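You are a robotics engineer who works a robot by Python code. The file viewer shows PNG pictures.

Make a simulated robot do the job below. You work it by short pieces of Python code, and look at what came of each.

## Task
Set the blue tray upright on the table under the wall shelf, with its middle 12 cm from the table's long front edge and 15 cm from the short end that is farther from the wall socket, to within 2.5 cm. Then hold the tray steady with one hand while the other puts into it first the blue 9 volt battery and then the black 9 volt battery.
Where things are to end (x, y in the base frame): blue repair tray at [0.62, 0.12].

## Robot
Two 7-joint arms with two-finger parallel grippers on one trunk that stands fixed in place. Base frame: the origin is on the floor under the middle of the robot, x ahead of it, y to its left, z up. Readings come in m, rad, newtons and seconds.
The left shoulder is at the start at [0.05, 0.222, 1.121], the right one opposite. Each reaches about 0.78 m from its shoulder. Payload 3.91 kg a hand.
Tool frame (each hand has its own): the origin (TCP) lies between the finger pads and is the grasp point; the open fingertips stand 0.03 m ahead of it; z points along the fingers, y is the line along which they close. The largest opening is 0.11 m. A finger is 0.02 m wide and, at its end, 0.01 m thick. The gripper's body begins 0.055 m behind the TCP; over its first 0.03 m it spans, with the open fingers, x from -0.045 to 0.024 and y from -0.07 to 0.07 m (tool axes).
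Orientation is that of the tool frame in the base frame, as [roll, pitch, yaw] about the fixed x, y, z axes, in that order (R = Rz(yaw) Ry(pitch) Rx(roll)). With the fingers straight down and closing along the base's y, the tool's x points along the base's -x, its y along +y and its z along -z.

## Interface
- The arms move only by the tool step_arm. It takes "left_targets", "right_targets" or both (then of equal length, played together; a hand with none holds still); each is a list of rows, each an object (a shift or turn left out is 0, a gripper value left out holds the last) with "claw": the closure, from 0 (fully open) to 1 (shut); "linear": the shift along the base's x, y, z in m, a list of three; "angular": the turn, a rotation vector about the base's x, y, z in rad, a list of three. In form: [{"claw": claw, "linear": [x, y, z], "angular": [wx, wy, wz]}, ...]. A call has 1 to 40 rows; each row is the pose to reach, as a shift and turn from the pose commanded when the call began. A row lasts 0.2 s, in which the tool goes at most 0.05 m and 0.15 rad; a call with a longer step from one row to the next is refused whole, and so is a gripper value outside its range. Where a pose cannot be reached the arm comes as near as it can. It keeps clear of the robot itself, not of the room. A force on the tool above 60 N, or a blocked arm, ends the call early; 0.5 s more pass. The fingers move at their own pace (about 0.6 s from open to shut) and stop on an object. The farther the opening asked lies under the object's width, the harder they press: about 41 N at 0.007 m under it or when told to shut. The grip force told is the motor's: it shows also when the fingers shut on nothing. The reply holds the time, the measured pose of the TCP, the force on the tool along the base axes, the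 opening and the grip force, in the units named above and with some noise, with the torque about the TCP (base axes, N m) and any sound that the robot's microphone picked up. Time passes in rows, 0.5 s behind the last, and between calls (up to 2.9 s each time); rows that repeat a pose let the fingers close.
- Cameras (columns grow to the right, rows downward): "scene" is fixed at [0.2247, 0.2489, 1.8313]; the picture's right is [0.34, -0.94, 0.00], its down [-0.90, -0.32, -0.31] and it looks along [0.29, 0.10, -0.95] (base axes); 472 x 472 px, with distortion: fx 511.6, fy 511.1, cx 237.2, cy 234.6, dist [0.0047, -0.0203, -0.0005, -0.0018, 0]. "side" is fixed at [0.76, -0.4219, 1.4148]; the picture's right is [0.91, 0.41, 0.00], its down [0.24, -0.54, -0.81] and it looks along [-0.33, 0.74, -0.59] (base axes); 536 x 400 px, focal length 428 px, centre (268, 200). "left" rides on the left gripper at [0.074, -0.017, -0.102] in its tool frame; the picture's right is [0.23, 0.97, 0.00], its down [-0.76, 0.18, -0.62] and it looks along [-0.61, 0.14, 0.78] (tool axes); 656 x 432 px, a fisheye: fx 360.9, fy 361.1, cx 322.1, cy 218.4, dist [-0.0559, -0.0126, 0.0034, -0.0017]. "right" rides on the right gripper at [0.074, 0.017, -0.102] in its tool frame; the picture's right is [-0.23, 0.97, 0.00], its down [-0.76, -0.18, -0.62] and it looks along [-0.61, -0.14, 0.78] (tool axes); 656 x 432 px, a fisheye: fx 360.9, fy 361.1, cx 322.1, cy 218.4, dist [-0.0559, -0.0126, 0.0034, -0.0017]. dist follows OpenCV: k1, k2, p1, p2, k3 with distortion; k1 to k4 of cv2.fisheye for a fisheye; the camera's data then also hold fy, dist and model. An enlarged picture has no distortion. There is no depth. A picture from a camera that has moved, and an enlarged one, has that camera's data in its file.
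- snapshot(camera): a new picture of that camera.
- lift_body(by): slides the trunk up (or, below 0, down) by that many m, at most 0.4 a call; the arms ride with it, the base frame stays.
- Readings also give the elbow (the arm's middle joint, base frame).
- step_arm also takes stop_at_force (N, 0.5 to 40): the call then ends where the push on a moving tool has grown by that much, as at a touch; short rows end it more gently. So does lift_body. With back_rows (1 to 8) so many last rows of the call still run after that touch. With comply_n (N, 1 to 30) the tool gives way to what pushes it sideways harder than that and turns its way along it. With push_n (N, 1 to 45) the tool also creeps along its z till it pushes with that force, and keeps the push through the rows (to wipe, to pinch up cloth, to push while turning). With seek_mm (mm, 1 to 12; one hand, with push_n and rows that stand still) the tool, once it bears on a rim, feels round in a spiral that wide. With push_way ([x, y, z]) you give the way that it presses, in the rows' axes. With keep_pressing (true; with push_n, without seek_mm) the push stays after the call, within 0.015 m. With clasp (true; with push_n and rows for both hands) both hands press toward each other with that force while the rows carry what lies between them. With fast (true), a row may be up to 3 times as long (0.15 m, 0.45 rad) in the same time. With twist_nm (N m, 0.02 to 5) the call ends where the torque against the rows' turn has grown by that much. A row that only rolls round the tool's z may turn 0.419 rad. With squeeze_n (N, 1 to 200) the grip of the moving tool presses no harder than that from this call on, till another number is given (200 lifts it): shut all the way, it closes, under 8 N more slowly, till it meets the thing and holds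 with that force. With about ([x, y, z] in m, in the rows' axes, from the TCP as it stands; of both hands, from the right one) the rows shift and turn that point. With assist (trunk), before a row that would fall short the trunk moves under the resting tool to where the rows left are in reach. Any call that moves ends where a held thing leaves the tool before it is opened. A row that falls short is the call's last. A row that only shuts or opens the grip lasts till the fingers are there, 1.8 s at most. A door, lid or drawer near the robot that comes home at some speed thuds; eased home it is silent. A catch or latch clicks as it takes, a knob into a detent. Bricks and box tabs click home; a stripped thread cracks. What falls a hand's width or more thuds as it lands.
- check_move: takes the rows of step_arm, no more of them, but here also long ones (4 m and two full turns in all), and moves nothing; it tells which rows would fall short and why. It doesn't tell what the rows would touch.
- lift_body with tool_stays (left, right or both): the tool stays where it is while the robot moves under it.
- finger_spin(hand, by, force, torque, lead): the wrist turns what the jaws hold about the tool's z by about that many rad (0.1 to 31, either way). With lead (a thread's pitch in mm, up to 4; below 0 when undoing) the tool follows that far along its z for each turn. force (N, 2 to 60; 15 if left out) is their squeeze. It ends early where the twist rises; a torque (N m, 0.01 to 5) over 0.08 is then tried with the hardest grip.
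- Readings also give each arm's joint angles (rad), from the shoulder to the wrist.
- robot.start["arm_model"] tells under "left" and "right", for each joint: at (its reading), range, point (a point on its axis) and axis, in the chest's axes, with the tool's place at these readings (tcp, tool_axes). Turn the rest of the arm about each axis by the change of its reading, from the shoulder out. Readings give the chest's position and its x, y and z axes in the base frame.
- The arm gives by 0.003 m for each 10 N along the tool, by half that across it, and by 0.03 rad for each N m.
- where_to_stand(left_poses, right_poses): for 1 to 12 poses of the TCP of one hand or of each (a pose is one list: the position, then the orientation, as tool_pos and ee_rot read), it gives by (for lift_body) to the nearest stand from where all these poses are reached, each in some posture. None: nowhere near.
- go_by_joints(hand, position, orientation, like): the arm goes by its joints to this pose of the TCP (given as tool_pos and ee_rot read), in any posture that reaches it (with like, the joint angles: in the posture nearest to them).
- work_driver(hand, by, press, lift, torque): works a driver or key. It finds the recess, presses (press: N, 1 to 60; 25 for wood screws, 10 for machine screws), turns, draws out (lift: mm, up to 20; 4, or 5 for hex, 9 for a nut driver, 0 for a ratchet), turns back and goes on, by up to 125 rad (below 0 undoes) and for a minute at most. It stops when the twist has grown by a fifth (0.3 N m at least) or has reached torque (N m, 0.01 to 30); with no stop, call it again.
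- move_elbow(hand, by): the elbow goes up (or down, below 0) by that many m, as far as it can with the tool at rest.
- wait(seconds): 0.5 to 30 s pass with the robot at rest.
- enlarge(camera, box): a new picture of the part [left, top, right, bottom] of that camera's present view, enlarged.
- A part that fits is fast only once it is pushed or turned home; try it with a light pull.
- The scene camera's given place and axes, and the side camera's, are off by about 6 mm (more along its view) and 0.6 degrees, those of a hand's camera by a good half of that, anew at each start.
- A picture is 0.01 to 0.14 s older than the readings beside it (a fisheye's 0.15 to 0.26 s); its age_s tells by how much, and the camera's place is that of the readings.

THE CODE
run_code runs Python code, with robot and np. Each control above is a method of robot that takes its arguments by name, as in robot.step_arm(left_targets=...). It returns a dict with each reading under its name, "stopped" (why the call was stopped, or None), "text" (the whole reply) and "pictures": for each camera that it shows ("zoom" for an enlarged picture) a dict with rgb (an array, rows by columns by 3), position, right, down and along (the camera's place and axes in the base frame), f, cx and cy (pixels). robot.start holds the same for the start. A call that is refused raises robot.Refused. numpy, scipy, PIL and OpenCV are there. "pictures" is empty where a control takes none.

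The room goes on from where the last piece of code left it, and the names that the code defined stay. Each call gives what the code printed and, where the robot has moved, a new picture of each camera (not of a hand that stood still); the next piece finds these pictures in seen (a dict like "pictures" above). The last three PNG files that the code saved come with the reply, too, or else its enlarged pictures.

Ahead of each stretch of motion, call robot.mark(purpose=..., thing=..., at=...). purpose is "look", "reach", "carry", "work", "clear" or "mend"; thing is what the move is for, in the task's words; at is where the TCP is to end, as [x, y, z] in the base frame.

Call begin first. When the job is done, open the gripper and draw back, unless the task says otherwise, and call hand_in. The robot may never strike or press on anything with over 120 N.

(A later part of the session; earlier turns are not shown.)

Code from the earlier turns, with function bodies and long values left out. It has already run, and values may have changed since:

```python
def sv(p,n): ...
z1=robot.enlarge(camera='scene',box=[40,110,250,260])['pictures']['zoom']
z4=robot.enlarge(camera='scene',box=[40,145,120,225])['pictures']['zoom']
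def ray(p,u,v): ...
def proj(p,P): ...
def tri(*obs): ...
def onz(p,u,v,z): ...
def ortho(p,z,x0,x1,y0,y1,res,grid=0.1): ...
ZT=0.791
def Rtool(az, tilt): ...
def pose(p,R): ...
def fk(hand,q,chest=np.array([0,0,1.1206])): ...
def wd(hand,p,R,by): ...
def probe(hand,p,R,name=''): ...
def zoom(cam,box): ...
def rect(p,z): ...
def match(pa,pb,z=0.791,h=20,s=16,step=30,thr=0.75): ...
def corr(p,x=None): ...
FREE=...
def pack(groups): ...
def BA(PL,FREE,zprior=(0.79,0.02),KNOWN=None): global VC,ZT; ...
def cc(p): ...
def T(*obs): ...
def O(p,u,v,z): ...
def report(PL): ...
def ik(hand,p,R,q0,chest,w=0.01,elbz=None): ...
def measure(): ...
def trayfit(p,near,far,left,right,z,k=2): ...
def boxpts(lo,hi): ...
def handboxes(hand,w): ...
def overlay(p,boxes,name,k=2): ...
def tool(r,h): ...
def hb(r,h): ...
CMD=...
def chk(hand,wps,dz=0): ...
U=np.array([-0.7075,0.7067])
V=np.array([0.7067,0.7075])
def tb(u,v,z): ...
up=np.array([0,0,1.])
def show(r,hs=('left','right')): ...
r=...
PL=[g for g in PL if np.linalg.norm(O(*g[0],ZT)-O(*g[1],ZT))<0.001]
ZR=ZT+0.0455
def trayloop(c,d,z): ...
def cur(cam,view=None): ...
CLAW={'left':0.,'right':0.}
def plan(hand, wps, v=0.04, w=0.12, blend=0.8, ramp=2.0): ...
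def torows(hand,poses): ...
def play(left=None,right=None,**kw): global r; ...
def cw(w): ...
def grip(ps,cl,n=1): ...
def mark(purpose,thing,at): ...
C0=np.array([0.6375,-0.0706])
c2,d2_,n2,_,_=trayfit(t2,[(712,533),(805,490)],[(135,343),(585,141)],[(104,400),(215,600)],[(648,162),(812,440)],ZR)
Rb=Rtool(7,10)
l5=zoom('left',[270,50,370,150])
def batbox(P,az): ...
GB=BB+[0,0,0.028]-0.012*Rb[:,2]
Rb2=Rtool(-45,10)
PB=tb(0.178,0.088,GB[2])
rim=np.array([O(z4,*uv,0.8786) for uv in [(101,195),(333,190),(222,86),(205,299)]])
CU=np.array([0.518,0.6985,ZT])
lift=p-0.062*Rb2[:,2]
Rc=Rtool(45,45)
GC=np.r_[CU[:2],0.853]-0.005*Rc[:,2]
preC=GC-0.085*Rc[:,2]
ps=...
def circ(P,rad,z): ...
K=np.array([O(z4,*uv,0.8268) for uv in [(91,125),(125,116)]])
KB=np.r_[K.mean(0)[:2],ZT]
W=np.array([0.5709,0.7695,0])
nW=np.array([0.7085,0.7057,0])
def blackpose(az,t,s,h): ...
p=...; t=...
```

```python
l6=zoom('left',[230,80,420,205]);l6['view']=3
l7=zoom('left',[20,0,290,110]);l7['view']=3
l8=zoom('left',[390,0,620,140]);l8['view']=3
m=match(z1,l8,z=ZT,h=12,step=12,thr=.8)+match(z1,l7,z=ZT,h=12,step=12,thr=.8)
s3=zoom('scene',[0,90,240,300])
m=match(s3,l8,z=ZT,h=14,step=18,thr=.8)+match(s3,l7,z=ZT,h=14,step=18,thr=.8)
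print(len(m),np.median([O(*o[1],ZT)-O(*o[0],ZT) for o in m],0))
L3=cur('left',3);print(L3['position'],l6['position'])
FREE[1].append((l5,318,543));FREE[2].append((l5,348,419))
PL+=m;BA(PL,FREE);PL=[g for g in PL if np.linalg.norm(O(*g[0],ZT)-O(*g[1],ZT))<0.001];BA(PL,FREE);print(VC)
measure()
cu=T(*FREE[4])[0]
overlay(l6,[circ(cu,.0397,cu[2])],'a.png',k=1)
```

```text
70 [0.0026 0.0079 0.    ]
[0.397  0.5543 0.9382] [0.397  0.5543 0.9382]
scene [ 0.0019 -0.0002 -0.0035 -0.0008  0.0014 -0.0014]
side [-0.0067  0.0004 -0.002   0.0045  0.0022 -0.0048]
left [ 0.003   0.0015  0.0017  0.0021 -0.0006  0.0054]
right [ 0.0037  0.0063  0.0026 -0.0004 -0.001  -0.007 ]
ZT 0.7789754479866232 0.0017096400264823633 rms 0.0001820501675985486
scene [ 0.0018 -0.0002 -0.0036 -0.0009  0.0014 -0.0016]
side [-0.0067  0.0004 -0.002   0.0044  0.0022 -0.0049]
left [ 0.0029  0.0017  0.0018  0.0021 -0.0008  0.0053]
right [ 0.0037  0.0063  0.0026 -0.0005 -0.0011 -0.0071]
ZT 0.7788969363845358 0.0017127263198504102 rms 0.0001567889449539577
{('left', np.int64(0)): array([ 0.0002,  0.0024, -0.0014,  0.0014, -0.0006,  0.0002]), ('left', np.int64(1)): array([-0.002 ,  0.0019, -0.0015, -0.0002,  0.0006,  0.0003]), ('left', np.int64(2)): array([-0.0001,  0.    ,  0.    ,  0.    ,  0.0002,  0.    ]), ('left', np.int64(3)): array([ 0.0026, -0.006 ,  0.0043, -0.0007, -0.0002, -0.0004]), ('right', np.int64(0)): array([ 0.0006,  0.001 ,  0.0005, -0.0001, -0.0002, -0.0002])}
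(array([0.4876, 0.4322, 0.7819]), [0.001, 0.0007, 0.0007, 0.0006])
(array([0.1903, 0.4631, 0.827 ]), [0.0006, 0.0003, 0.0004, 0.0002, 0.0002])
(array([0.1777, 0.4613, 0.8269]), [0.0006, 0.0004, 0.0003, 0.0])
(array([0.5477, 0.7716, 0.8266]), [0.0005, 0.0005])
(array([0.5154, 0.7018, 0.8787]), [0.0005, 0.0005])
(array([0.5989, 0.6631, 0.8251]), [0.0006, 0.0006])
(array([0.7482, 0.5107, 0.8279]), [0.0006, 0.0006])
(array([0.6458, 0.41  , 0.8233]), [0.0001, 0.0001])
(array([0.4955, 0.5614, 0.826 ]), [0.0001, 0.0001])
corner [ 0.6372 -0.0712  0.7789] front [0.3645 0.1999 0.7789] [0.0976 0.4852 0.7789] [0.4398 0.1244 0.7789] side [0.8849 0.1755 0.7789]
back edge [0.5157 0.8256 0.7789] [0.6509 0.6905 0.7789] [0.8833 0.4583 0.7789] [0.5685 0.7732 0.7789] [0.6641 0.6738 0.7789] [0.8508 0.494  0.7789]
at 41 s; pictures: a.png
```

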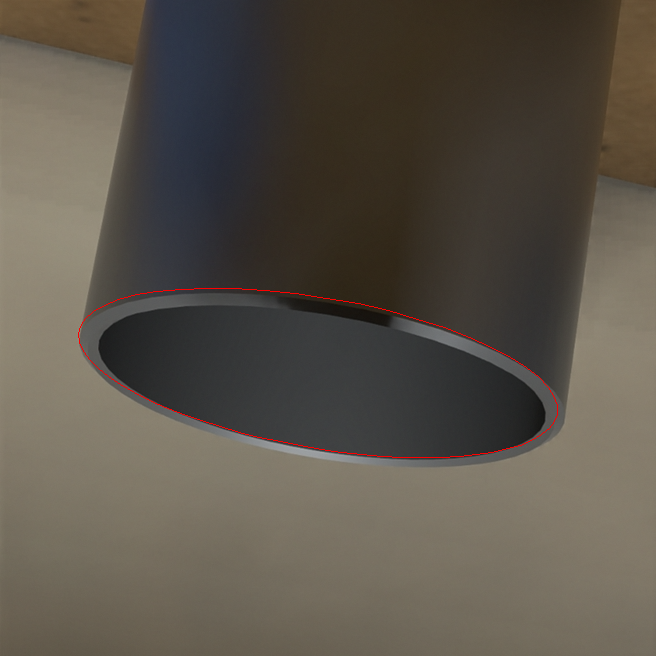

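```python
CU=np.array([0.5155,0.7022,ZT])
GC=np.r_[CU[:2],0.854]-0.006*Rc[:,2]
ps=plan('left',[(GC-0.055*Rc[:,2],Rc,0.0),(GC,Rc,0.0)],v=0.025)
mark('reach','steel cup in front of the black 9 volt battery',GC)
play(left=grip(ps,1.0,3));
```

```text
rows 9
t 43.9 stopped None chest [0.0005, 0.0008, 0.9622]
left p [0.5125, 0.6999, 0.8602] err [0.     0.0007 0.002 ] rot err [-0.002 -0.003 -0.001] F [0.0, 0.4, -0.5] M [0.01, 0.0, -0.02] w 0.0777 40.5 
   q [1.456, 1.293, -1.269, 1.012, 1.045, -1.026, 0.578] elbow [0.1522, 0.5011, 0.9563]
right p [0.6673, 0.0182, 0.8228] err [0.0003 0.001  0.0003] rot err [ 0.001 -0.001 -0.001] F [0.1, 0.5, -0.3] M [-0.04, 0.01, 0.01] w 0.0024 41.3 
   q [1.506, 0.211, -1.478, 0.972, -1.634, 0.764, -0.047] elbow [0.3453, -0.2672, 0.9416]
  > left joints allow a turn about the tool's z of: [3.491, -2.443]
at 44 s; pictures: scene, left, side
```

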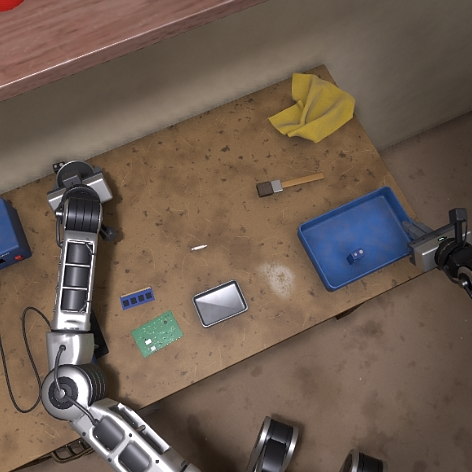

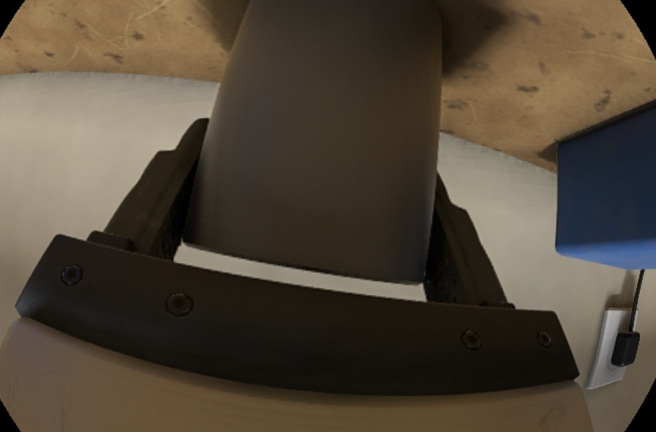

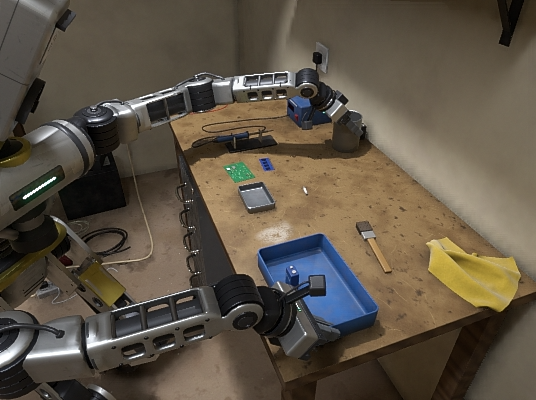

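```python
SH=np.r_[-0.112*U-0.003*V,0];GC2=GC+SH
ps=plan('left',[(GC+SH*.08+.012*up,Rc,None,.5),(GC2-SH*.05+.012*up,Rc),(GC2,Rc,None,.3)],v=0.025,blend=0.6)
t=chk('left',ps);print(t)
if t.startswith('every'):
    mark('carry','steel cup in front of the black 9 volt battery',GC2)
    play(left=ps)
```

```text
every row is in reach
rows 9
t 46.0 stopped None chest [0.0005, 0.0008, 0.9623]
left p [0.5904, 0.6178, 0.8601] err [ 0.0008 -0.0001  0.0019] rot err [-0.002 -0.003 -0.   ] F [-0.7, -0.5, 0.3] M [-0.06, 0.04, -0.03] w 0.0777 40.8 
   q [1.478, 1.051, -1.264, 0.955, 0.894, -1.117, 0.75] elbow [0.2118, 0.4694, 0.9503]
right p [0.6673, 0.0182, 0.8228] err [0.0003 0.001  0.0003] rot err [ 0.001 -0.001 -0.001] F [-0.4, -0.3, 0.2] M [-0.02, -0.04, 0.01] w 0.0024 41.1 
   q [1.506, 0.211, -1.478, 0.972, -1.634, 0.763, -0.045] elbow [0.3453, -0.2672, 0.9416]
  > left joints allow a turn about the tool's z of: [3.84, -2.269]
at 46 s; pictures: scene, left, side
```

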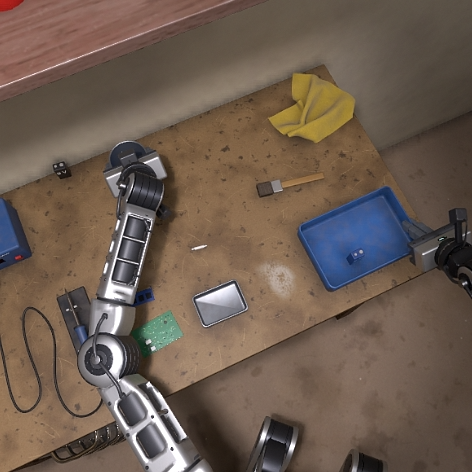

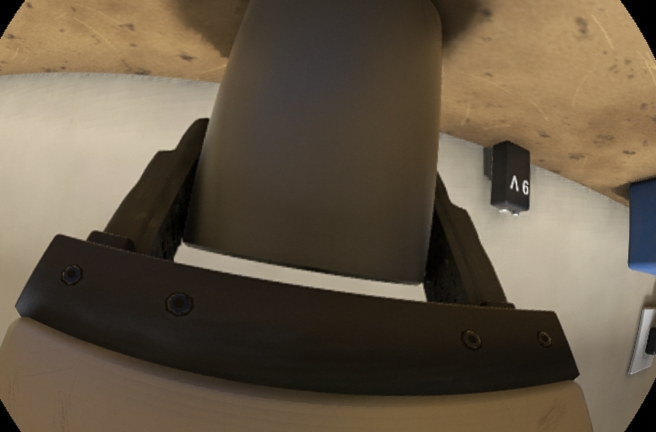

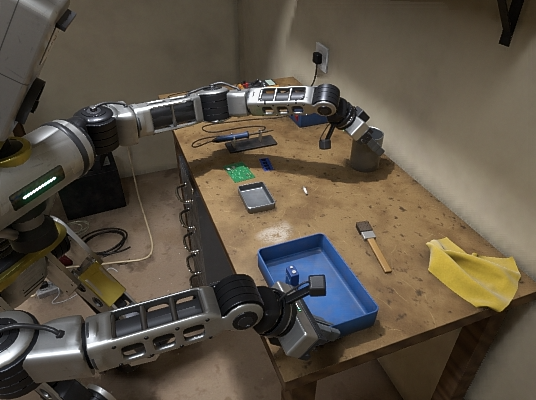

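```python
k1=zoom('scene',[22,130,102,210]);k2=zoom('left',[455,125,565,235]);k2['view']=4
K=np.array([O(z4,*uv,0.8266) for uv in [(91,125),(125,116)]]);KB=np.r_[K.mean(0)[:2],ZT];print(KB)
W=np.array([0.5685,0.7732,0])
edge=np.array([W+s*np.r_[U,0]+[0,0,ZT] for s in np.linspace(-.1,.15,20)])
overlay(k1,[batbox(KB,-53.3),edge],'a.png');overlay(k2,[batbox(KB,-53.3),edge],'b.png',k=1)
for az in (38,):
  for t in (52,54,56,58,60):
    p,R=blackpose(az,t,0.004,0.028);Bx=[B@R.T+p for B in handboxes('left',0.042)]
    print(az,t,round(wd('left',p,R,-.16),4),'cam clear',round(Bx[0][:,2].min()-ZT,4),'wall clear',round(min(((W-B)@nW).min() for B in Bx),4),chk('left',[(GC2-.09*Rc[:,2],Rc),(p-0.08*R[:,2],R),(p,R)])[:170])
```

```text
[0.5435 0.7763 0.7789]
38 52 0.5764 cam clear 0.037 wall clear 0.0018 every row is in reach
38 54 0.5722 cam clear 0.0309 wall clear 0.002 every row is in reach
38 56 0.5682 cam clear 0.0247 wall clear 0.0023 every row is in reach
38 58 0.5645 cam clear 0.0186 wall clear 0.0026 every row is in reach
38 60 0.5612 cam clear 0.0124 wall clear 0.0029 every row is in reach
at 46 s; pictures: scene, side, a.png, b.png
```

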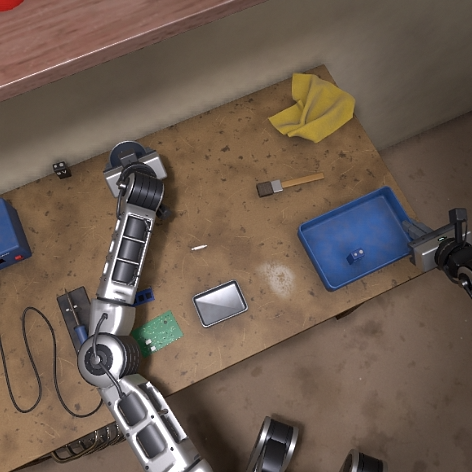

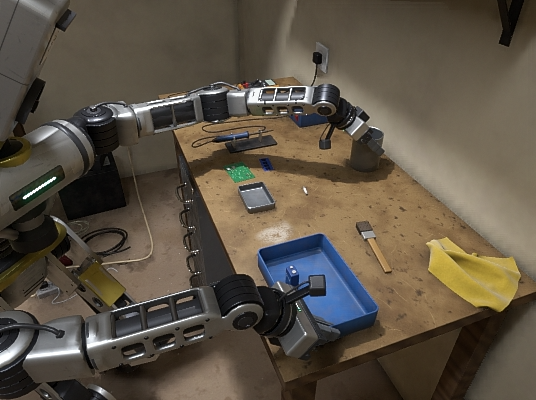

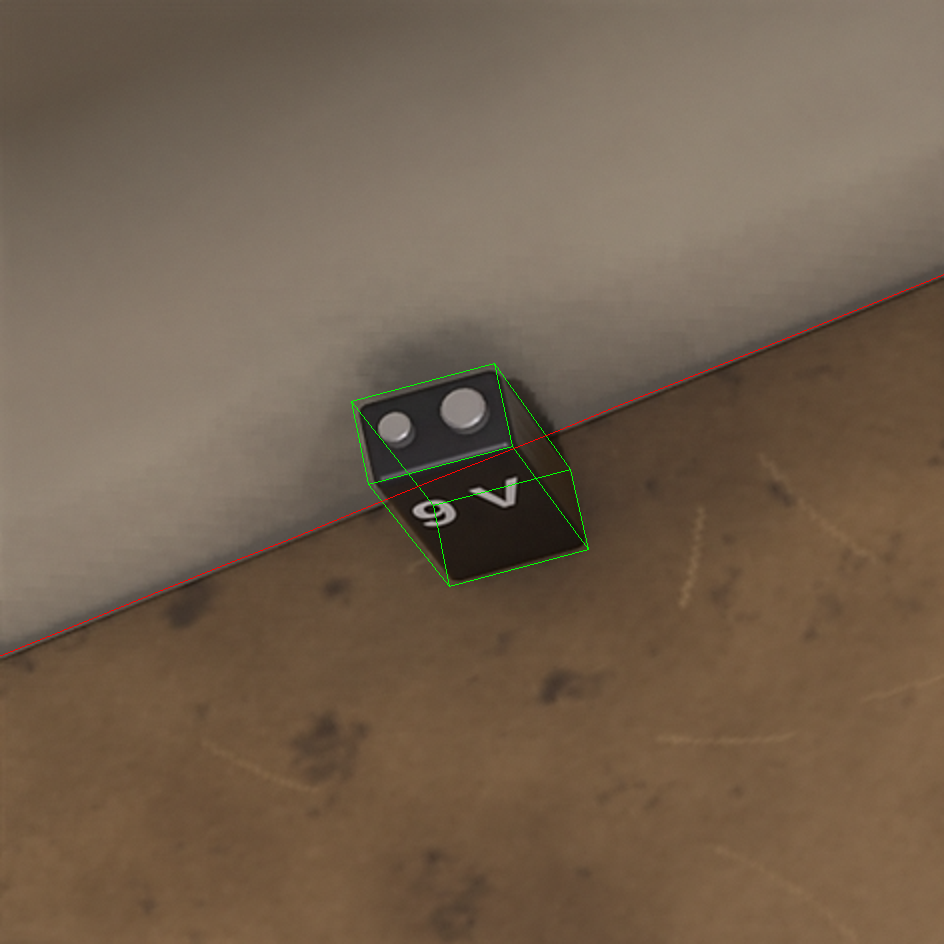

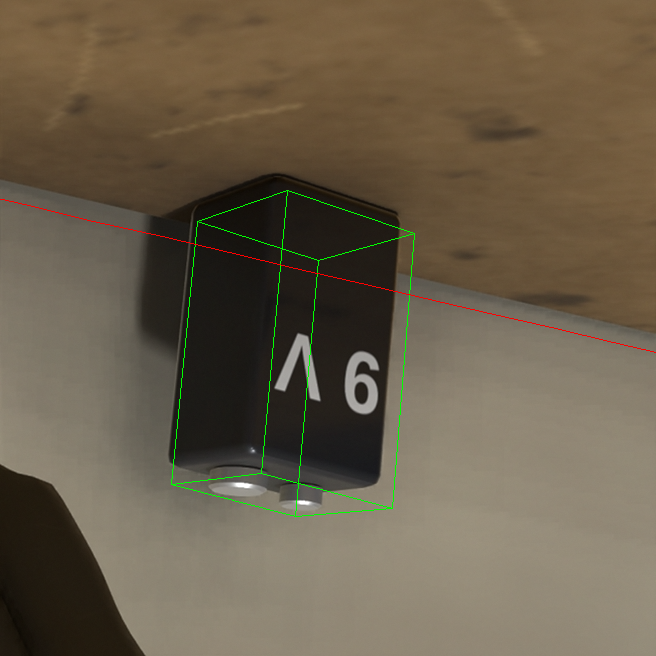

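```python
def dense(B):
    g=np.linspace(0,1,7);a,b,c_=[x.ravel()[:,None] for x in np.meshgrid(g,g,g)]
    return B[0]+a*(B[4]-B[0])+b*(B[2]-B[0])+c_*(B[1]-B[0])
def handpts(p,R,w,hand='left'):
    Bs=handboxes(hand,w)+[boxpts([-.012,w/2,-.06],[.012,w/2+.016,.005]),boxpts([-.012,-w/2-.016,-.06],[.012,-w/2,.005]),boxpts([-.04,-.05,-.23],[.04,.05,-.1])]
    return np.concatenate([dense(B) for B in Bs])@R.T+p
def cupclear(ps,cu):
    out=[]
    for p,R,cl in ps:
        P=handpts(p,R,.11*(1-cl));dr=np.linalg.norm(P[:,:2]-cu[:2],axis=1)-.04;dz=P[:,2]-.879
        out.append(np.where((dr>0)&(dz>0),np.hypot(dr,dz),np.maximum(dr,dz)).min())
    return np.round(out,3)
CU2=CU+SH
GK,Rk=blackpose(39,57,0.004,0.026);preK=GK-0.05*Rk[:,2]
ps=[(GC2,Rc,0.0)]*2;CLAW['left']=0.0
back=GC2-0.09*Rc[:,2]
ps+=plan('left',[(back,Rc)],v=0.032,ramp=1.5)
print(cupclear(ps,CU2))
mark('clear','steel cup in front of the black 9 volt battery',back)
play(left=ps)
if not r['stopped']:
    ps=plan('left',[(GK-0.115*Rk[:,2]+[.01,-.01,.012],Rtool(40,55),cw(0.055)),(preK,Rk,cw(0.044),.7)],v=0.04)
    t=chk('left',ps+[(GK,Rk)]);cl=cupclear(ps,CU2);print(t,cl)
    if t.startswith('every') and cl.min()>0.015:
        mark('reach','black 9 volt battery',GK)
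        play(left=ps)
```

```text
[0.015 0.015 0.015 0.015 0.018 0.033 0.039]
rows 7
t 48.1 stopped None chest [0.0005, 0.0008, 0.9623]
left p [0.5446, 0.5747, 0.9243] err [-0.      0.0018  0.0024] rot err [-0.003 -0.004  0.001] F [0.0, 0.4, -0.5] M [0.0, -0.01, 0.01] w 0.1092 0.0 
   q [1.583, 1.199, -1.258, 1.33, 0.894, -1.372, 0.869] elbow [0.1745, 0.4935, 0.9676]
right p [0.6673, 0.0182, 0.8228] err [0.0003 0.001  0.0003] rot err [ 0.001 -0.001 -0.001] F [-0.1, 0.9, 0.1] M [-0.06, -0.02, 0.0] w 0.0024 40.7 
   q [1.506, 0.211, -1.478, 0.972, -1.635, 0.763, -0.045] elbow [0.3453, -0.2672, 0.9416]
  > left joints allow a turn about the tool's z of: [3.84, -2.269]
every row is in reach [0.031 0.013 0.005 0.023 0.048 0.062 0.067 0.063 0.062]
at 48 s; pictures: scene, left, side
```

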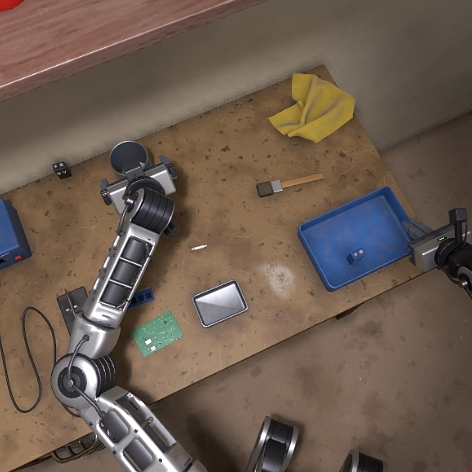

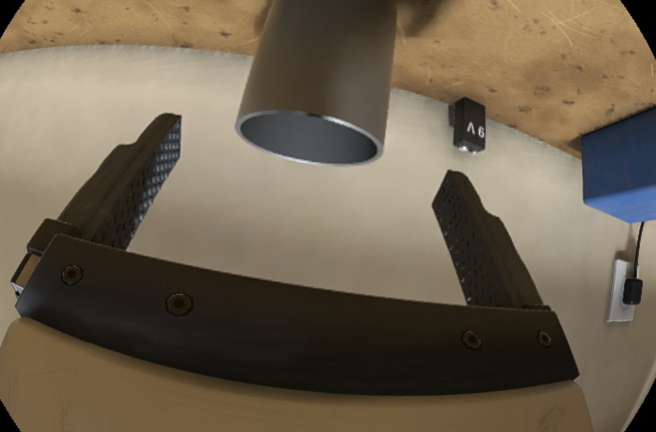

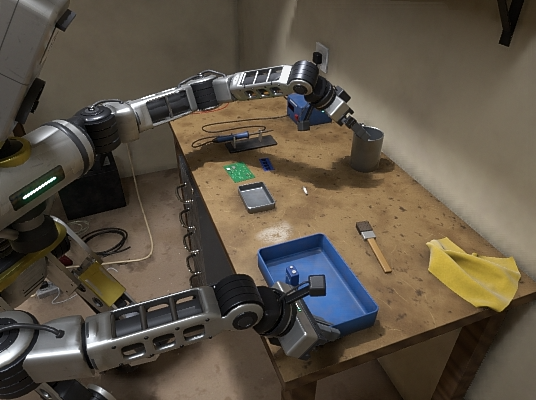

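```python
ps=plan('left',[(back+np.r_[0.10*U-0.003*V,-0.004],Rtool(42,51),cw(0.065)),(GK-0.10*Rk[:,2]+[0,0,.005],Rtool(39.5,56),cw(0.05)),(preK,Rk,cw(0.044),.7)],v=0.04)
t=chk('left',ps+[(GK,Rk)]);cl=cupclear(ps,CU2);print(t,cl)
if t.startswith('every') and cl.min()>0.012:
    mark('reach','black 9 volt battery',GK)
    play(left=ps)
    k3=zoom('left',[225,50,425,250]);k3['view']=5
    overlay(k3,[batbox(KB,-53.3),edge]+hb(r,'left')[1:3],'b.png',k=1)
    k4=zoom('scene',[15,135,115,235]);overlay(k4,[batbox(KB,-53.3),edge]+hb(r,'left')[1:],'a.png')
```

```text
every row is in reach [0.032 0.021 0.021 0.034 0.052 0.067 0.072 0.065 0.062]
rows 9
t 50.5 stopped None chest [0.0005, 0.0008, 0.9623]
left p [0.4942, 0.7376, 0.8495] err [-0.0002  0.001   0.001 ] rot err [ 0.002  0.004 -0.006] F [0.3, 0.9, 0.0] M [-0.01, -0.01, -0.01] w 0.0445 0.0 
   q [1.333, 1.433, -1.314, 1.068, 1.098, -0.649, 0.522] elbow [0.1109, 0.5142, 0.9539]
right p [0.6673, 0.0182, 0.8228] err [0.0003 0.001  0.0003] rot err [ 0.001 -0.001 -0.001] F [-1.1, -0.6, 0.1] M [0.05, 0.01, 0.03] w 0.0024 40.7 
   q [1.506, 0.211, -1.477, 0.972, -1.634, 0.763, -0.047] elbow [0.3453, -0.2672, 0.9416]
  > left joints allow a turn about the tool's z of: [3.491, -2.443]
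at 51 s; pictures: scene, left, side, b.png, a.png
```

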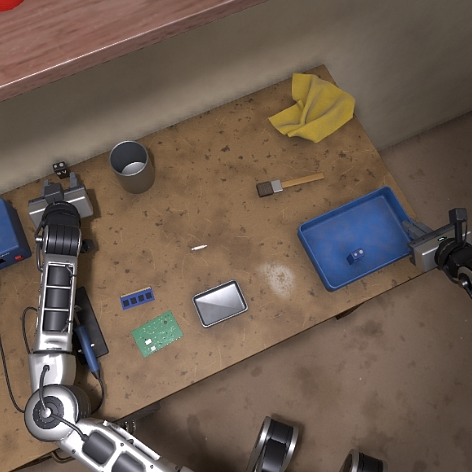

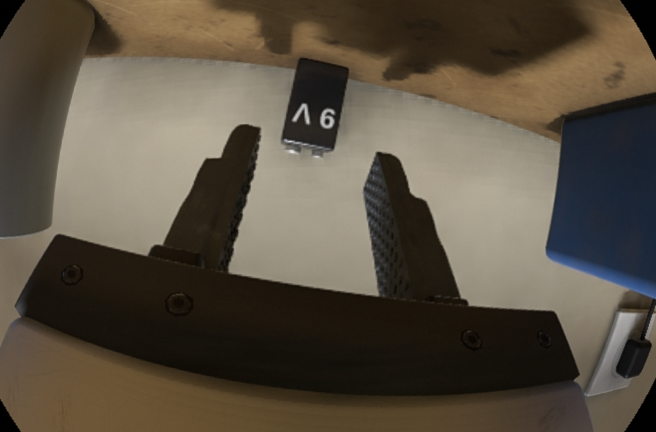

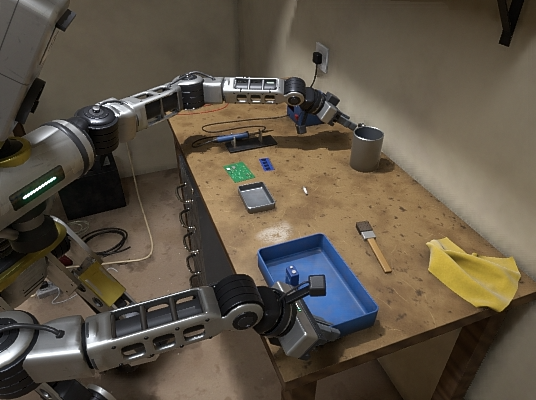

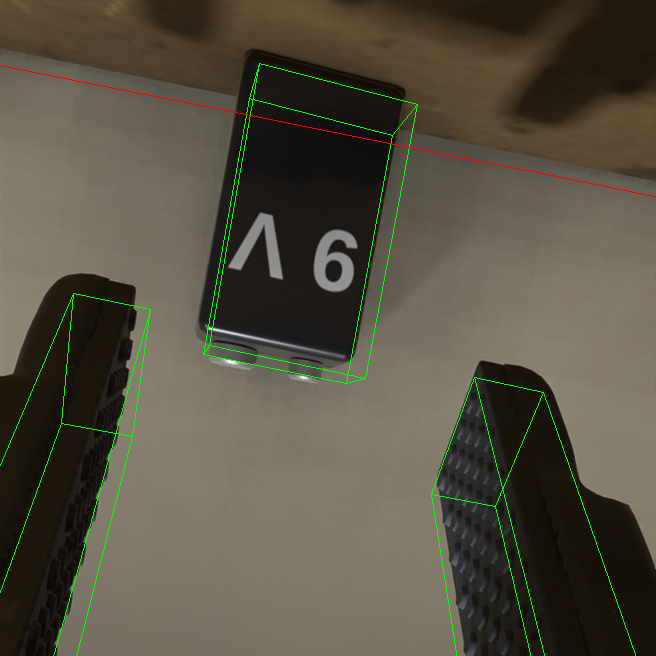

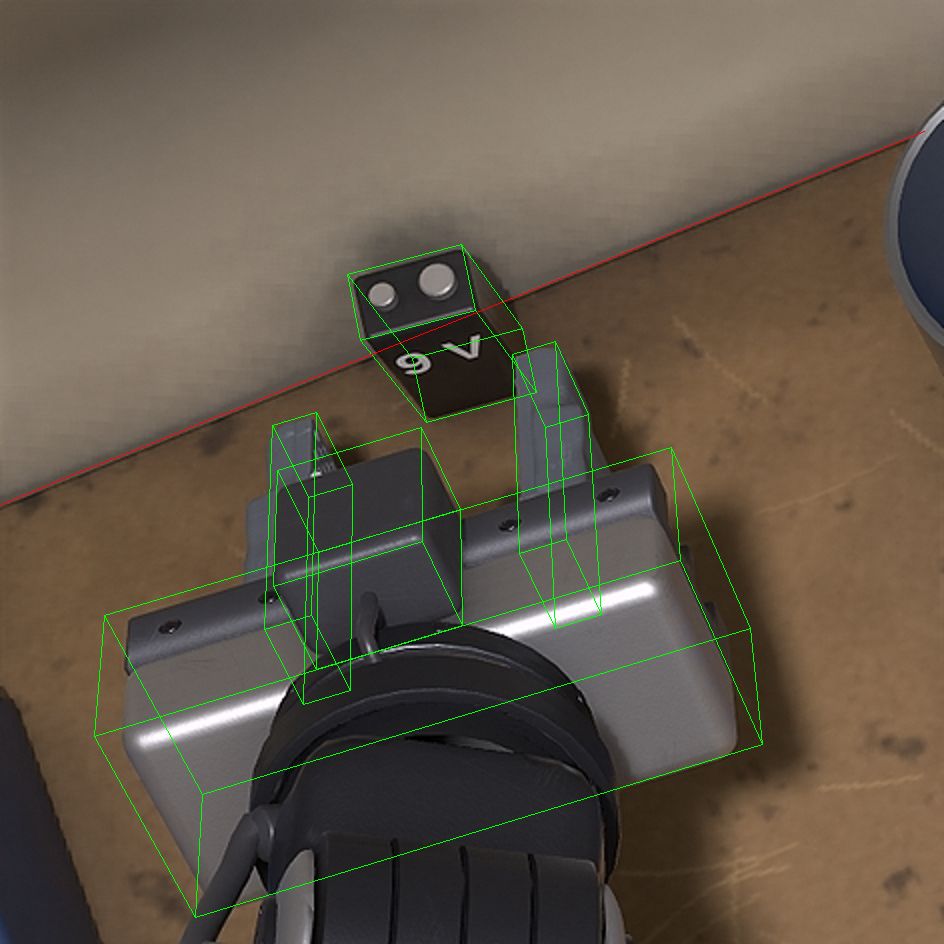

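```python
GK,Rk=blackpose(38.5,57,0.0045,0.0245)
ps=plan('left',[(GK-0.012*Rk[:,2],Rk,cw(0.04)),(GK,Rk,cw(0.04),.5)],v=0.015)
print(chk('left',ps))
mark('reach','black 9 volt battery',GK)
play(left=ps,stop_at_force=5)
if not r['stopped'] and np.linalg.norm(tool(r,'left')[0]-GK)<0.003:
    play(left=[(GK,Rk,1.0)]*2)
k3=zoom('left',[225,50,425,250]);k3['view']=6
overlay(k3,[batbox(KB,-53.3),edge]+hb(r,'left')[1:3],'b.png',k=1)
k4=zoom('scene',[15,135,115,235]);overlay(k4,[batbox(KB,-53.3),edge]+hb(r,'left')[1:3],'a.png')
```

```text
every row is in reach
rows 7
t 53.1 stopped None chest [0.0005, 0.0008, 0.9623]
left p [0.5292, 0.7618, 0.8201] err [ 0.0019 -0.0016  0.0004] rot err [ 0.001  0.003 -0.006] F [1.0, -0.5, -1.5] M [0.05, -0.02, -0.03] w 0.0414 0.0 
   q [1.318, 1.208, -1.274, 0.654, 1.306, -0.552, 0.194] elbow [0.1711, 0.4944, 0.9367]
right p [0.6673, 0.0182, 0.8228] err [0.0003 0.001  0.0003] rot err [ 0.001 -0.001 -0.001] F [-0.5, 0.3, 0.1] M [-0.01, 0.01, -0.03] w 0.0024 41.5 
   q [1.506, 0.211, -1.478, 0.972, -1.634, 0.763, -0.045] elbow [0.3453, -0.2672, 0.9416]
  > left joints allow a turn about the tool's z of: [3.142, -2.793]
rows 2
t 53.8 stopped None chest [0.0005, 0.0008, 0.9623]
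left p [0.5295, 0.7617, 0.8204] err [ 0.0022 -0.0017  0.0007] rot err [ 0.002  0.003 -0.003] F [-0.3, 0.5, 2.0] M [0.01, -0.01, 0.04] w 0.0257 40.9 
   q [1.316, 1.208, -1.272, 0.654, 1.306, -0.55, 0.194] elbow [0.1711, 0.4944, 0.9367]
right p [0.6673, 0.0182, 0.8228] err [0.0003 0.001  0.0003] rot err [ 0.001 -0.001 -0.001] F [0.0, 1.0, -0.3] M [-0.02, -0.02, 0.03] w 0.0024 41.1 
   q [1.506, 0.211, -1.478, 0.972, -1.634, 0.763, -0.047] elbow [0.3453, -0.2672, 0.9416]
  > left joints allow a turn about the tool's z of: [3.142, -2.793]
at 54 s; pictures: scene, left, side, b.png, a.png
```

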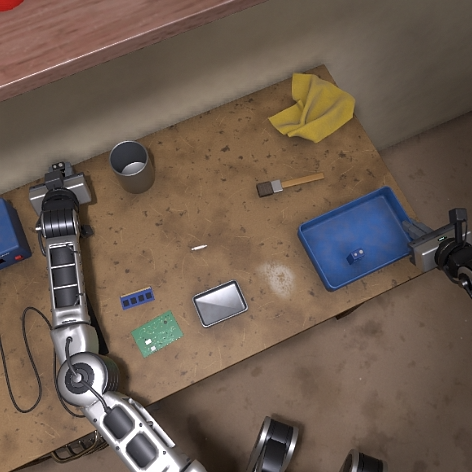

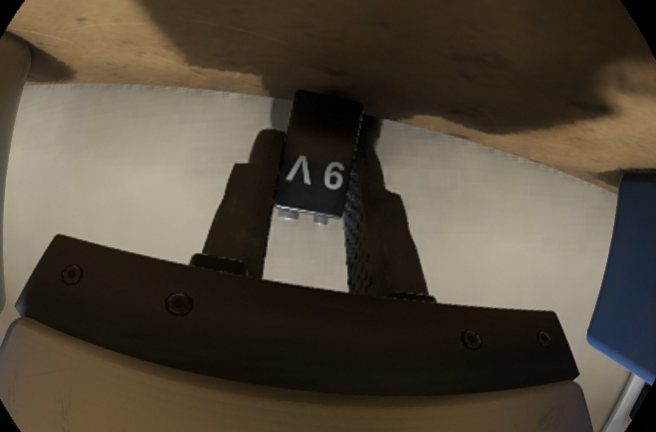

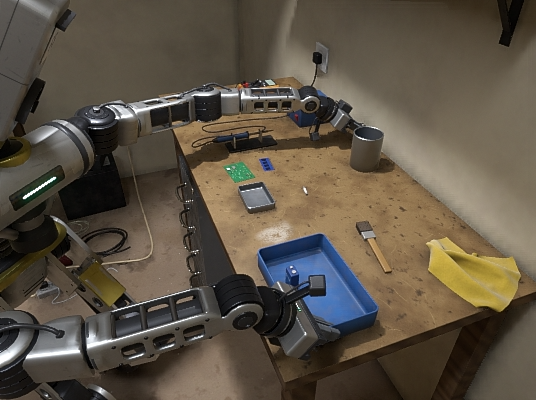

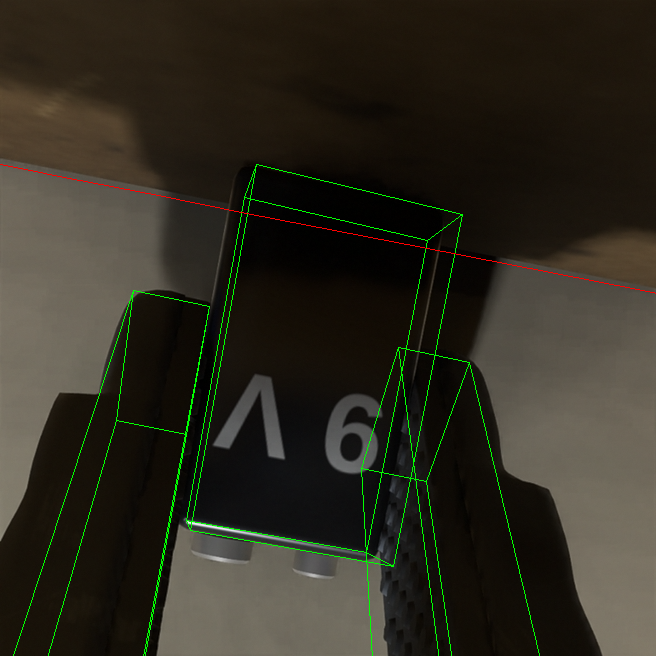

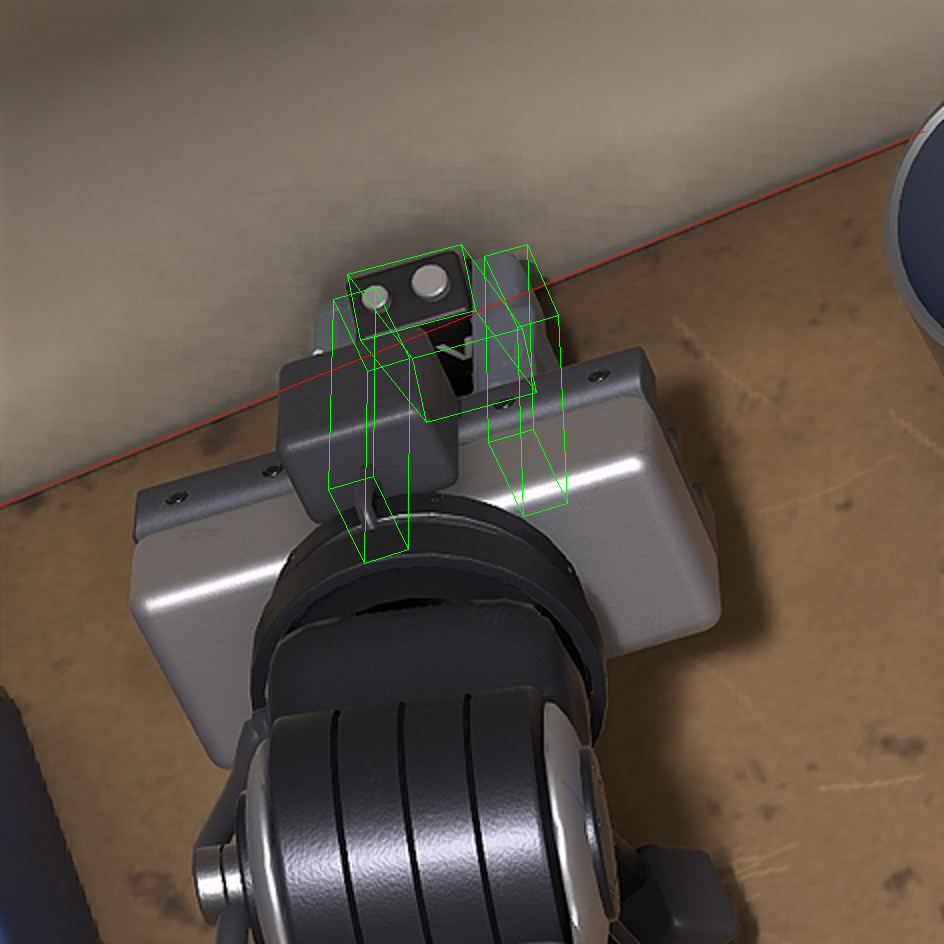

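```python
BP=tb(0.176,0.0875,ZT+.003)
def boxdist(P,lo,hi):
    Q=np.c_[(P[:,:2]-C0)@U,(P[:,:2]-C0)@V,P[:,2]];return np.linalg.norm(np.maximum(0,np.maximum(np.array(lo)-Q,Q-np.array(hi))),axis=1).min()
kb_tool=(dense(batbox(KB,-51.5))-GK)@Rk
def trayclear(ps,held=True):
    out=[]
    for p,R,cl in ps:
        P=handpts(p,R,max(.026,.11*(1-cl)))
        if held: P=np.r_[P,kb_tool@R.T+p]
        wl=min(boxdist(P,*b) for b in [([.256,.045,ZT],[.260,.196,ZR]),([.039,.045,ZT],[.043,.196,ZR]),([.039,.045,ZT],[.26,.049,ZR]),([.039,.192,ZT],[.26,.196,ZR])])
        out.append((wl,boxdist(P,[.162,.078,ZT],[.19,.097,ZT+.052])))
    return np.round(out,3).T
Rk2=Rtool(-45,57)
PK=tb(0.148+0.021,0.146,GK[2])
print(trayclear([(PK+.003*up,Rk2,cw(0.042))]))
psK=plan('left',[(GK+[-.008,-.007,.012],Rk,None,.4),(GK-0.12*Rk[:,2]+.01*up,Rk,None,.9),(np.array([.46,.55,.90]),Rtool(15,57)),(PK+.078*up+np.r_[.02*U,0],Rk2),(PK+.05*up,Rk2,None,.6),(PK+.011*up,Rk2,None,.5)],v=0.036)
print(len(psK),chk('left',psK+[(PK,Rk2)]));print(cupclear(psK,CU2));print(trayclear(psK))
print([round(float((np.linalg.norm((kb_tool@R.T+p)[:,:2]-CU2[:2],axis=1)-.04).min()),3) for p,R,_ in psK])
t5=zoom('scene',[280,160,440,320]);overlay(t5,[trayloop(np.array([.617,.12]),d2_,ZR),batbox(BP,-45)],'b.png')
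```

```text
[[0.009]
 [0.012]]
26 every row is in reach
[0.052 0.053 0.06  0.076 0.096 0.089 0.074 0.066 0.071 0.079 0.092 0.114
 0.141 0.156 0.169 0.186 0.208 0.228 0.249 0.26  0.266 0.267 0.266 0.262
 0.26  0.259]
[[0.404 0.404 0.405 0.403 0.398 0.386 0.362 0.337 0.313 0.289 0.259 0.223
  0.187 0.152 0.115 0.08  0.049 0.033 0.033 0.034 0.038 0.036 0.028 0.02
  0.017 0.017]
 [0.499 0.498 0.496 0.495 0.494 0.483 0.461 0.433 0.405 0.377 0.349 0.321
  0.293 0.257 0.222 0.187 0.153 0.12  0.089 0.063 0.048 0.038 0.03  0.021
  0.02  0.02 ]]
[0.106, 0.103, 0.099, 0.098, 0.096, 0.087, 0.072, 0.065, 0.072, 0.078, 0.09, 0.111, 0.138, 0.169, 0.201, 0.233, 0.267, 0.301, 0.336, 0.371, 0.401, 0.42, 0.428, 0.43, 0.43, 0.43]
at 54 s; pictures: scene, side, b.png
```

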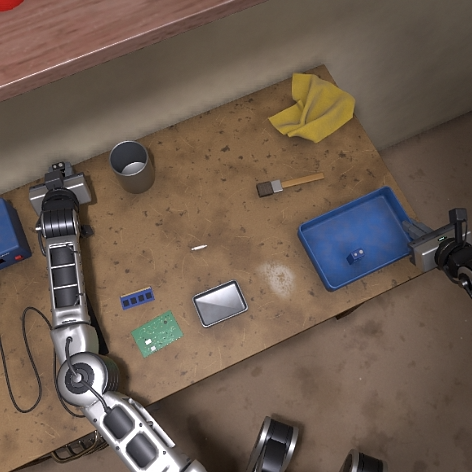

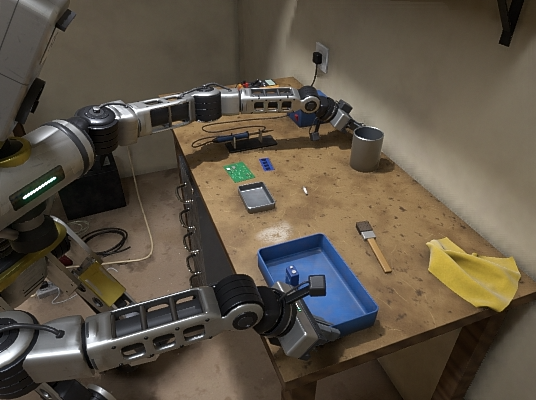

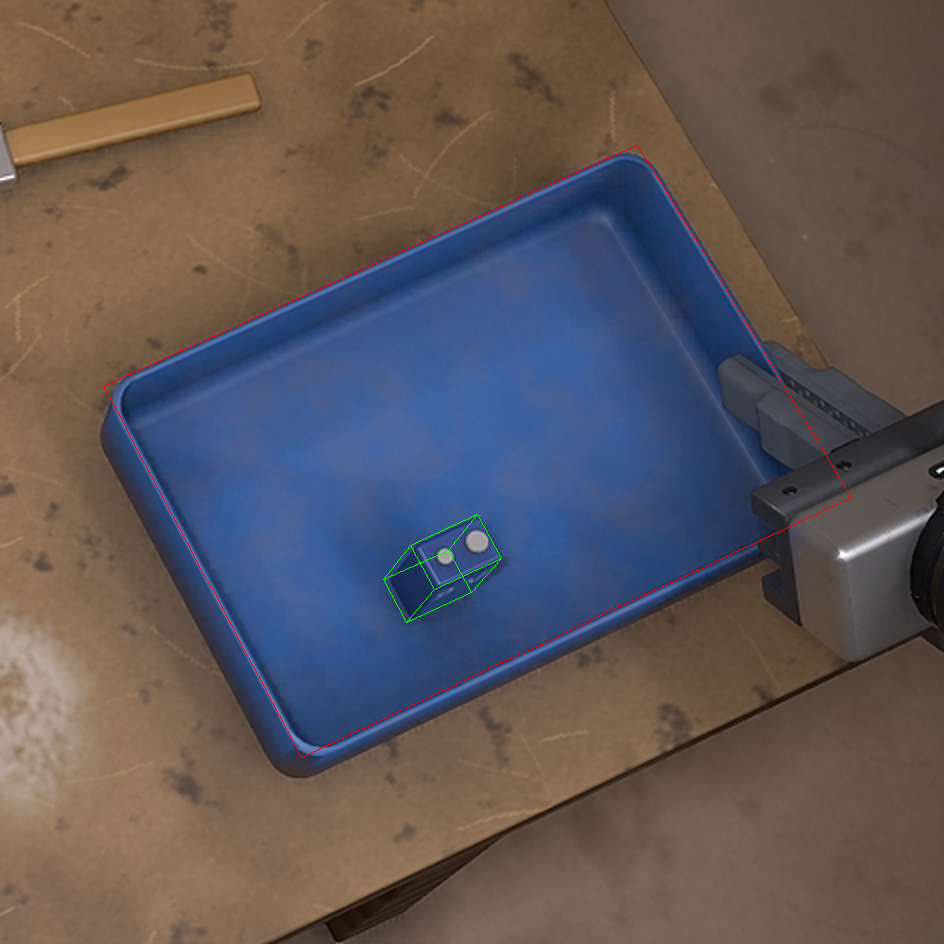

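```python
mark('carry','black 9 volt battery',PK+.003*up)
play(left=psK)
if not r['stopped']:
    play(left=[(PK+z*up,Rk2,1.0) for z in (.008,.006,.0045,.003,.002,.001,0,-.001)],stop_at_force=3)
rz=zoom('right',[40,40,300,300])
```

```text
rows 26
t 59.5 stopped None chest [0.0005, 0.0008, 0.9617]
left p [0.6222, 0.1528, 0.8323] err [0.0011 0.0007 0.0016] rot err [0.002 0.001 0.   ] F [0.6, -0.2, -0.4] M [0.03, 0.03, -0.03] w 0.0257 40.8 
   q [1.372, 0.801, -1.353, 1.463, 1.625, -0.649, -0.237] elbow [0.2669, 0.4217, 0.9221]
right p [0.6673, 0.0182, 0.8228] err [0.0003 0.001  0.0003] rot err [ 0.001 -0.001 -0.001] F [-0.2, -0.3, 0.0] M [-0.01, 0.0, 0.01] w 0.0024 40.7 
   q [1.508, 0.211, -1.477, 0.972, -1.634, 0.764, -0.045] elbow [0.3453, -0.2672, 0.9416]
  > left joints allow a turn about the tool's z of: [2.618, -3.316]
rows 8
t 61.3 stopped stopped in row 7 (left hand): the force on the tool changed by as much as was asked; the commanded pose now lies on the row's line, as far along as the tool got chest [0.0005, 0.0008, 0.9616]
left p [0.622, 0.1528, 0.8244] err [0. 0. 0.] rot err [ 0.001 -0.001 -0.   ] F [0.0, 0.0, 0.3] M [-0.01, 0.02, 0.02] w 0.0257 41.1 
   q [1.356, 0.799, -1.353, 1.461, 1.62, -0.637, -0.244] elbow [0.2699, 0.4229, 0.9175]
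right p [0.6673, 0.0182, 0.8228] err [0.0003 0.001  0.0003] rot err [ 0.001 -0.001 -0.001] F [0.5, -0.7, 0.4] M [-0.04, 0.01, 0.0] w 0.0024 41.4 
   q [1.508, 0.211, -1.477, 0.972, -1.634, 0.764, -0.045] elbow [0.3453, -0.2672, 0.9416]
  > left joints allow a turn about the tool's z of: [2.618, -3.316]
  > stopped in row 7 (left hand): the force on the tool changed by as much as was asked; the commanded pose now lies on the row's line, as far along as the tool got
at 61 s; pictures: scene, left, side, 154_zoom.png
```

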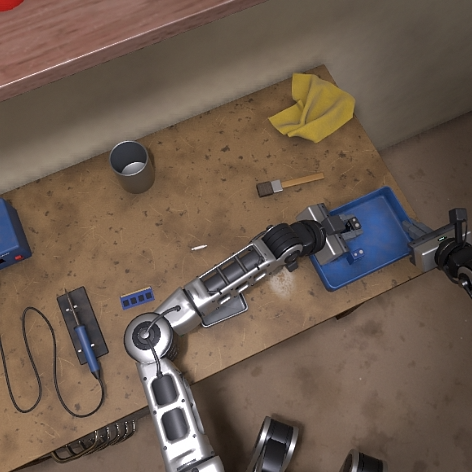

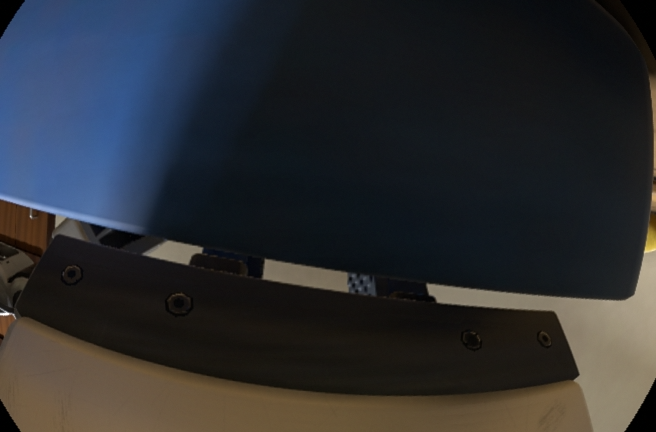

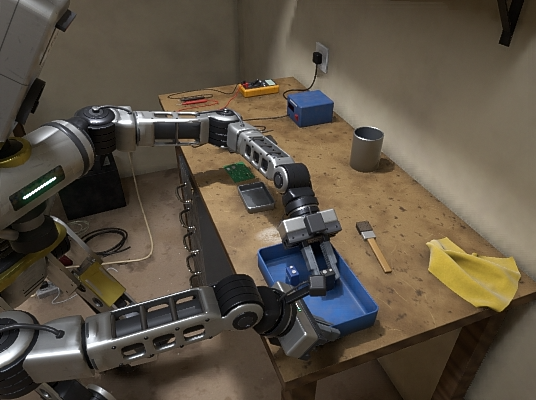

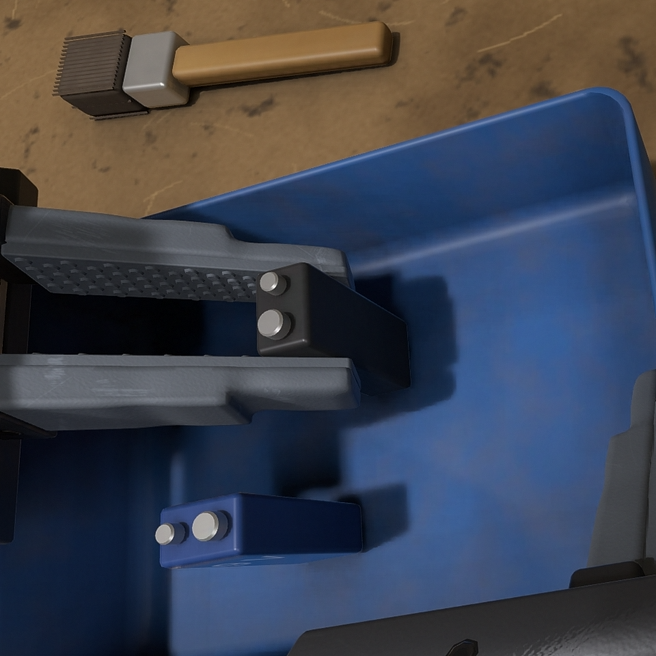

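```python
p=CMD['left'][0]
ps=[(p,Rk2,cw(0.041))]*3;CLAW['left']=cw(0.041)
lift=p+np.r_[0.03*U,0.06]
ps+=plan('left',[(lift,Rk2)],v=0.028,ramp=1.5)
print(trayclear(ps,False))
mark('clear','black 9 volt battery',lift)
play(left=ps)
if not r['stopped']:
    ps=plan('left',[(lift*.7+back*.3+[-.02,0,.02],Rtool(-18,52),cw(0.07)),(GC2-0.10*Rc[:,2],Rc,0.0),(GC2-0.06*Rc[:,2],Rc,0.0,.5)],v=0.045,w=0.135)
    t=chk('left',ps+[(GC2,Rc)]);cl=cupclear(ps,CU2);print(t,cl)
    if t.startswith('every') and cl.min()>0.011:
        mark('reach','steel cup',GC2)
        play(left=ps)
        overlay(cur('left',7),[circ(CU2,.0397,.8786),circ(CU2,.0397,ZT)]+hb(r,'left')[1:3],'a.png',k=1)
```

```text
[[0.008 0.008 0.008 0.008 0.015 0.031 0.038]
 [0.014 0.014 0.014 0.014 0.017 0.029 0.035]]
rows 7
t 63.3 stopped None chest [0.0005, 0.0008, 0.9616]
left p [0.6005, 0.1746, 0.8833] err [-0.0003  0.0006 -0.0011] rot err [ 0.001 -0.001 -0.   ] F [0.4, -0.3, -0.3] M [-0.01, -0.04, 0.01] w 0.0414 0.0 
   q [1.438, 0.899, -1.293, 1.567, 1.651, -0.761, -0.194] elbow [0.2475, 0.443, 0.9407]
right p [0.6673, 0.0182, 0.8228] err [0.0003 0.001  0.0003] rot err [ 0.001 -0.001 -0.001] F [0.0, -0.6, -0.8] M [-0.03, 0.02, -0.03] w 0.0024 41.5 
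   q [1.508, 0.211, -1.477, 0.972, -1.634, 0.764, -0.045] elbow [0.3453, -0.2672, 0.9416]
  > left joints allow a turn about the tool's z of: [2.793, -3.142]
every row is in reach [0.261 0.263 0.256 0.24  0.219 0.194 0.162 0.128 0.095 0.067 0.048 0.042
 0.038 0.031 0.022 0.019]
rows 16
t 66.8 stopped None chest [0.0005, 0.0008, 0.9621]
left p [0.5597, 0.5882, 0.9009] err [0.0001 0.0003 0.0002] rot err [ 0.002  0.    -0.007] F [0.1, -0.6, 0.0] M [0.0, -0.03, 0.01] w 0.1079 0.0 
   q [1.597, 1.175, -1.347, 1.239, 0.916, -1.271, 0.853] elbow [0.1822, 0.4899, 0.9697]
right p [0.6673, 0.0182, 0.8228] err [0.0003 0.001  0.0003] rot err [ 0.001 -0.001 -0.001] F [-0.1, 0.8, 0.5] M [-0.03, 0.01, 0.0] w 0.0024 41.0 
   q [1.506, 0.211, -1.477, 0.972, -1.634, 0.764, -0.047] elbow [0.3453, -0.2672, 0.9416]
  > left joints allow a turn about the tool's z of: [3.84, -2.269]
at 67 s; pictures: scene, left, side, a.png
```

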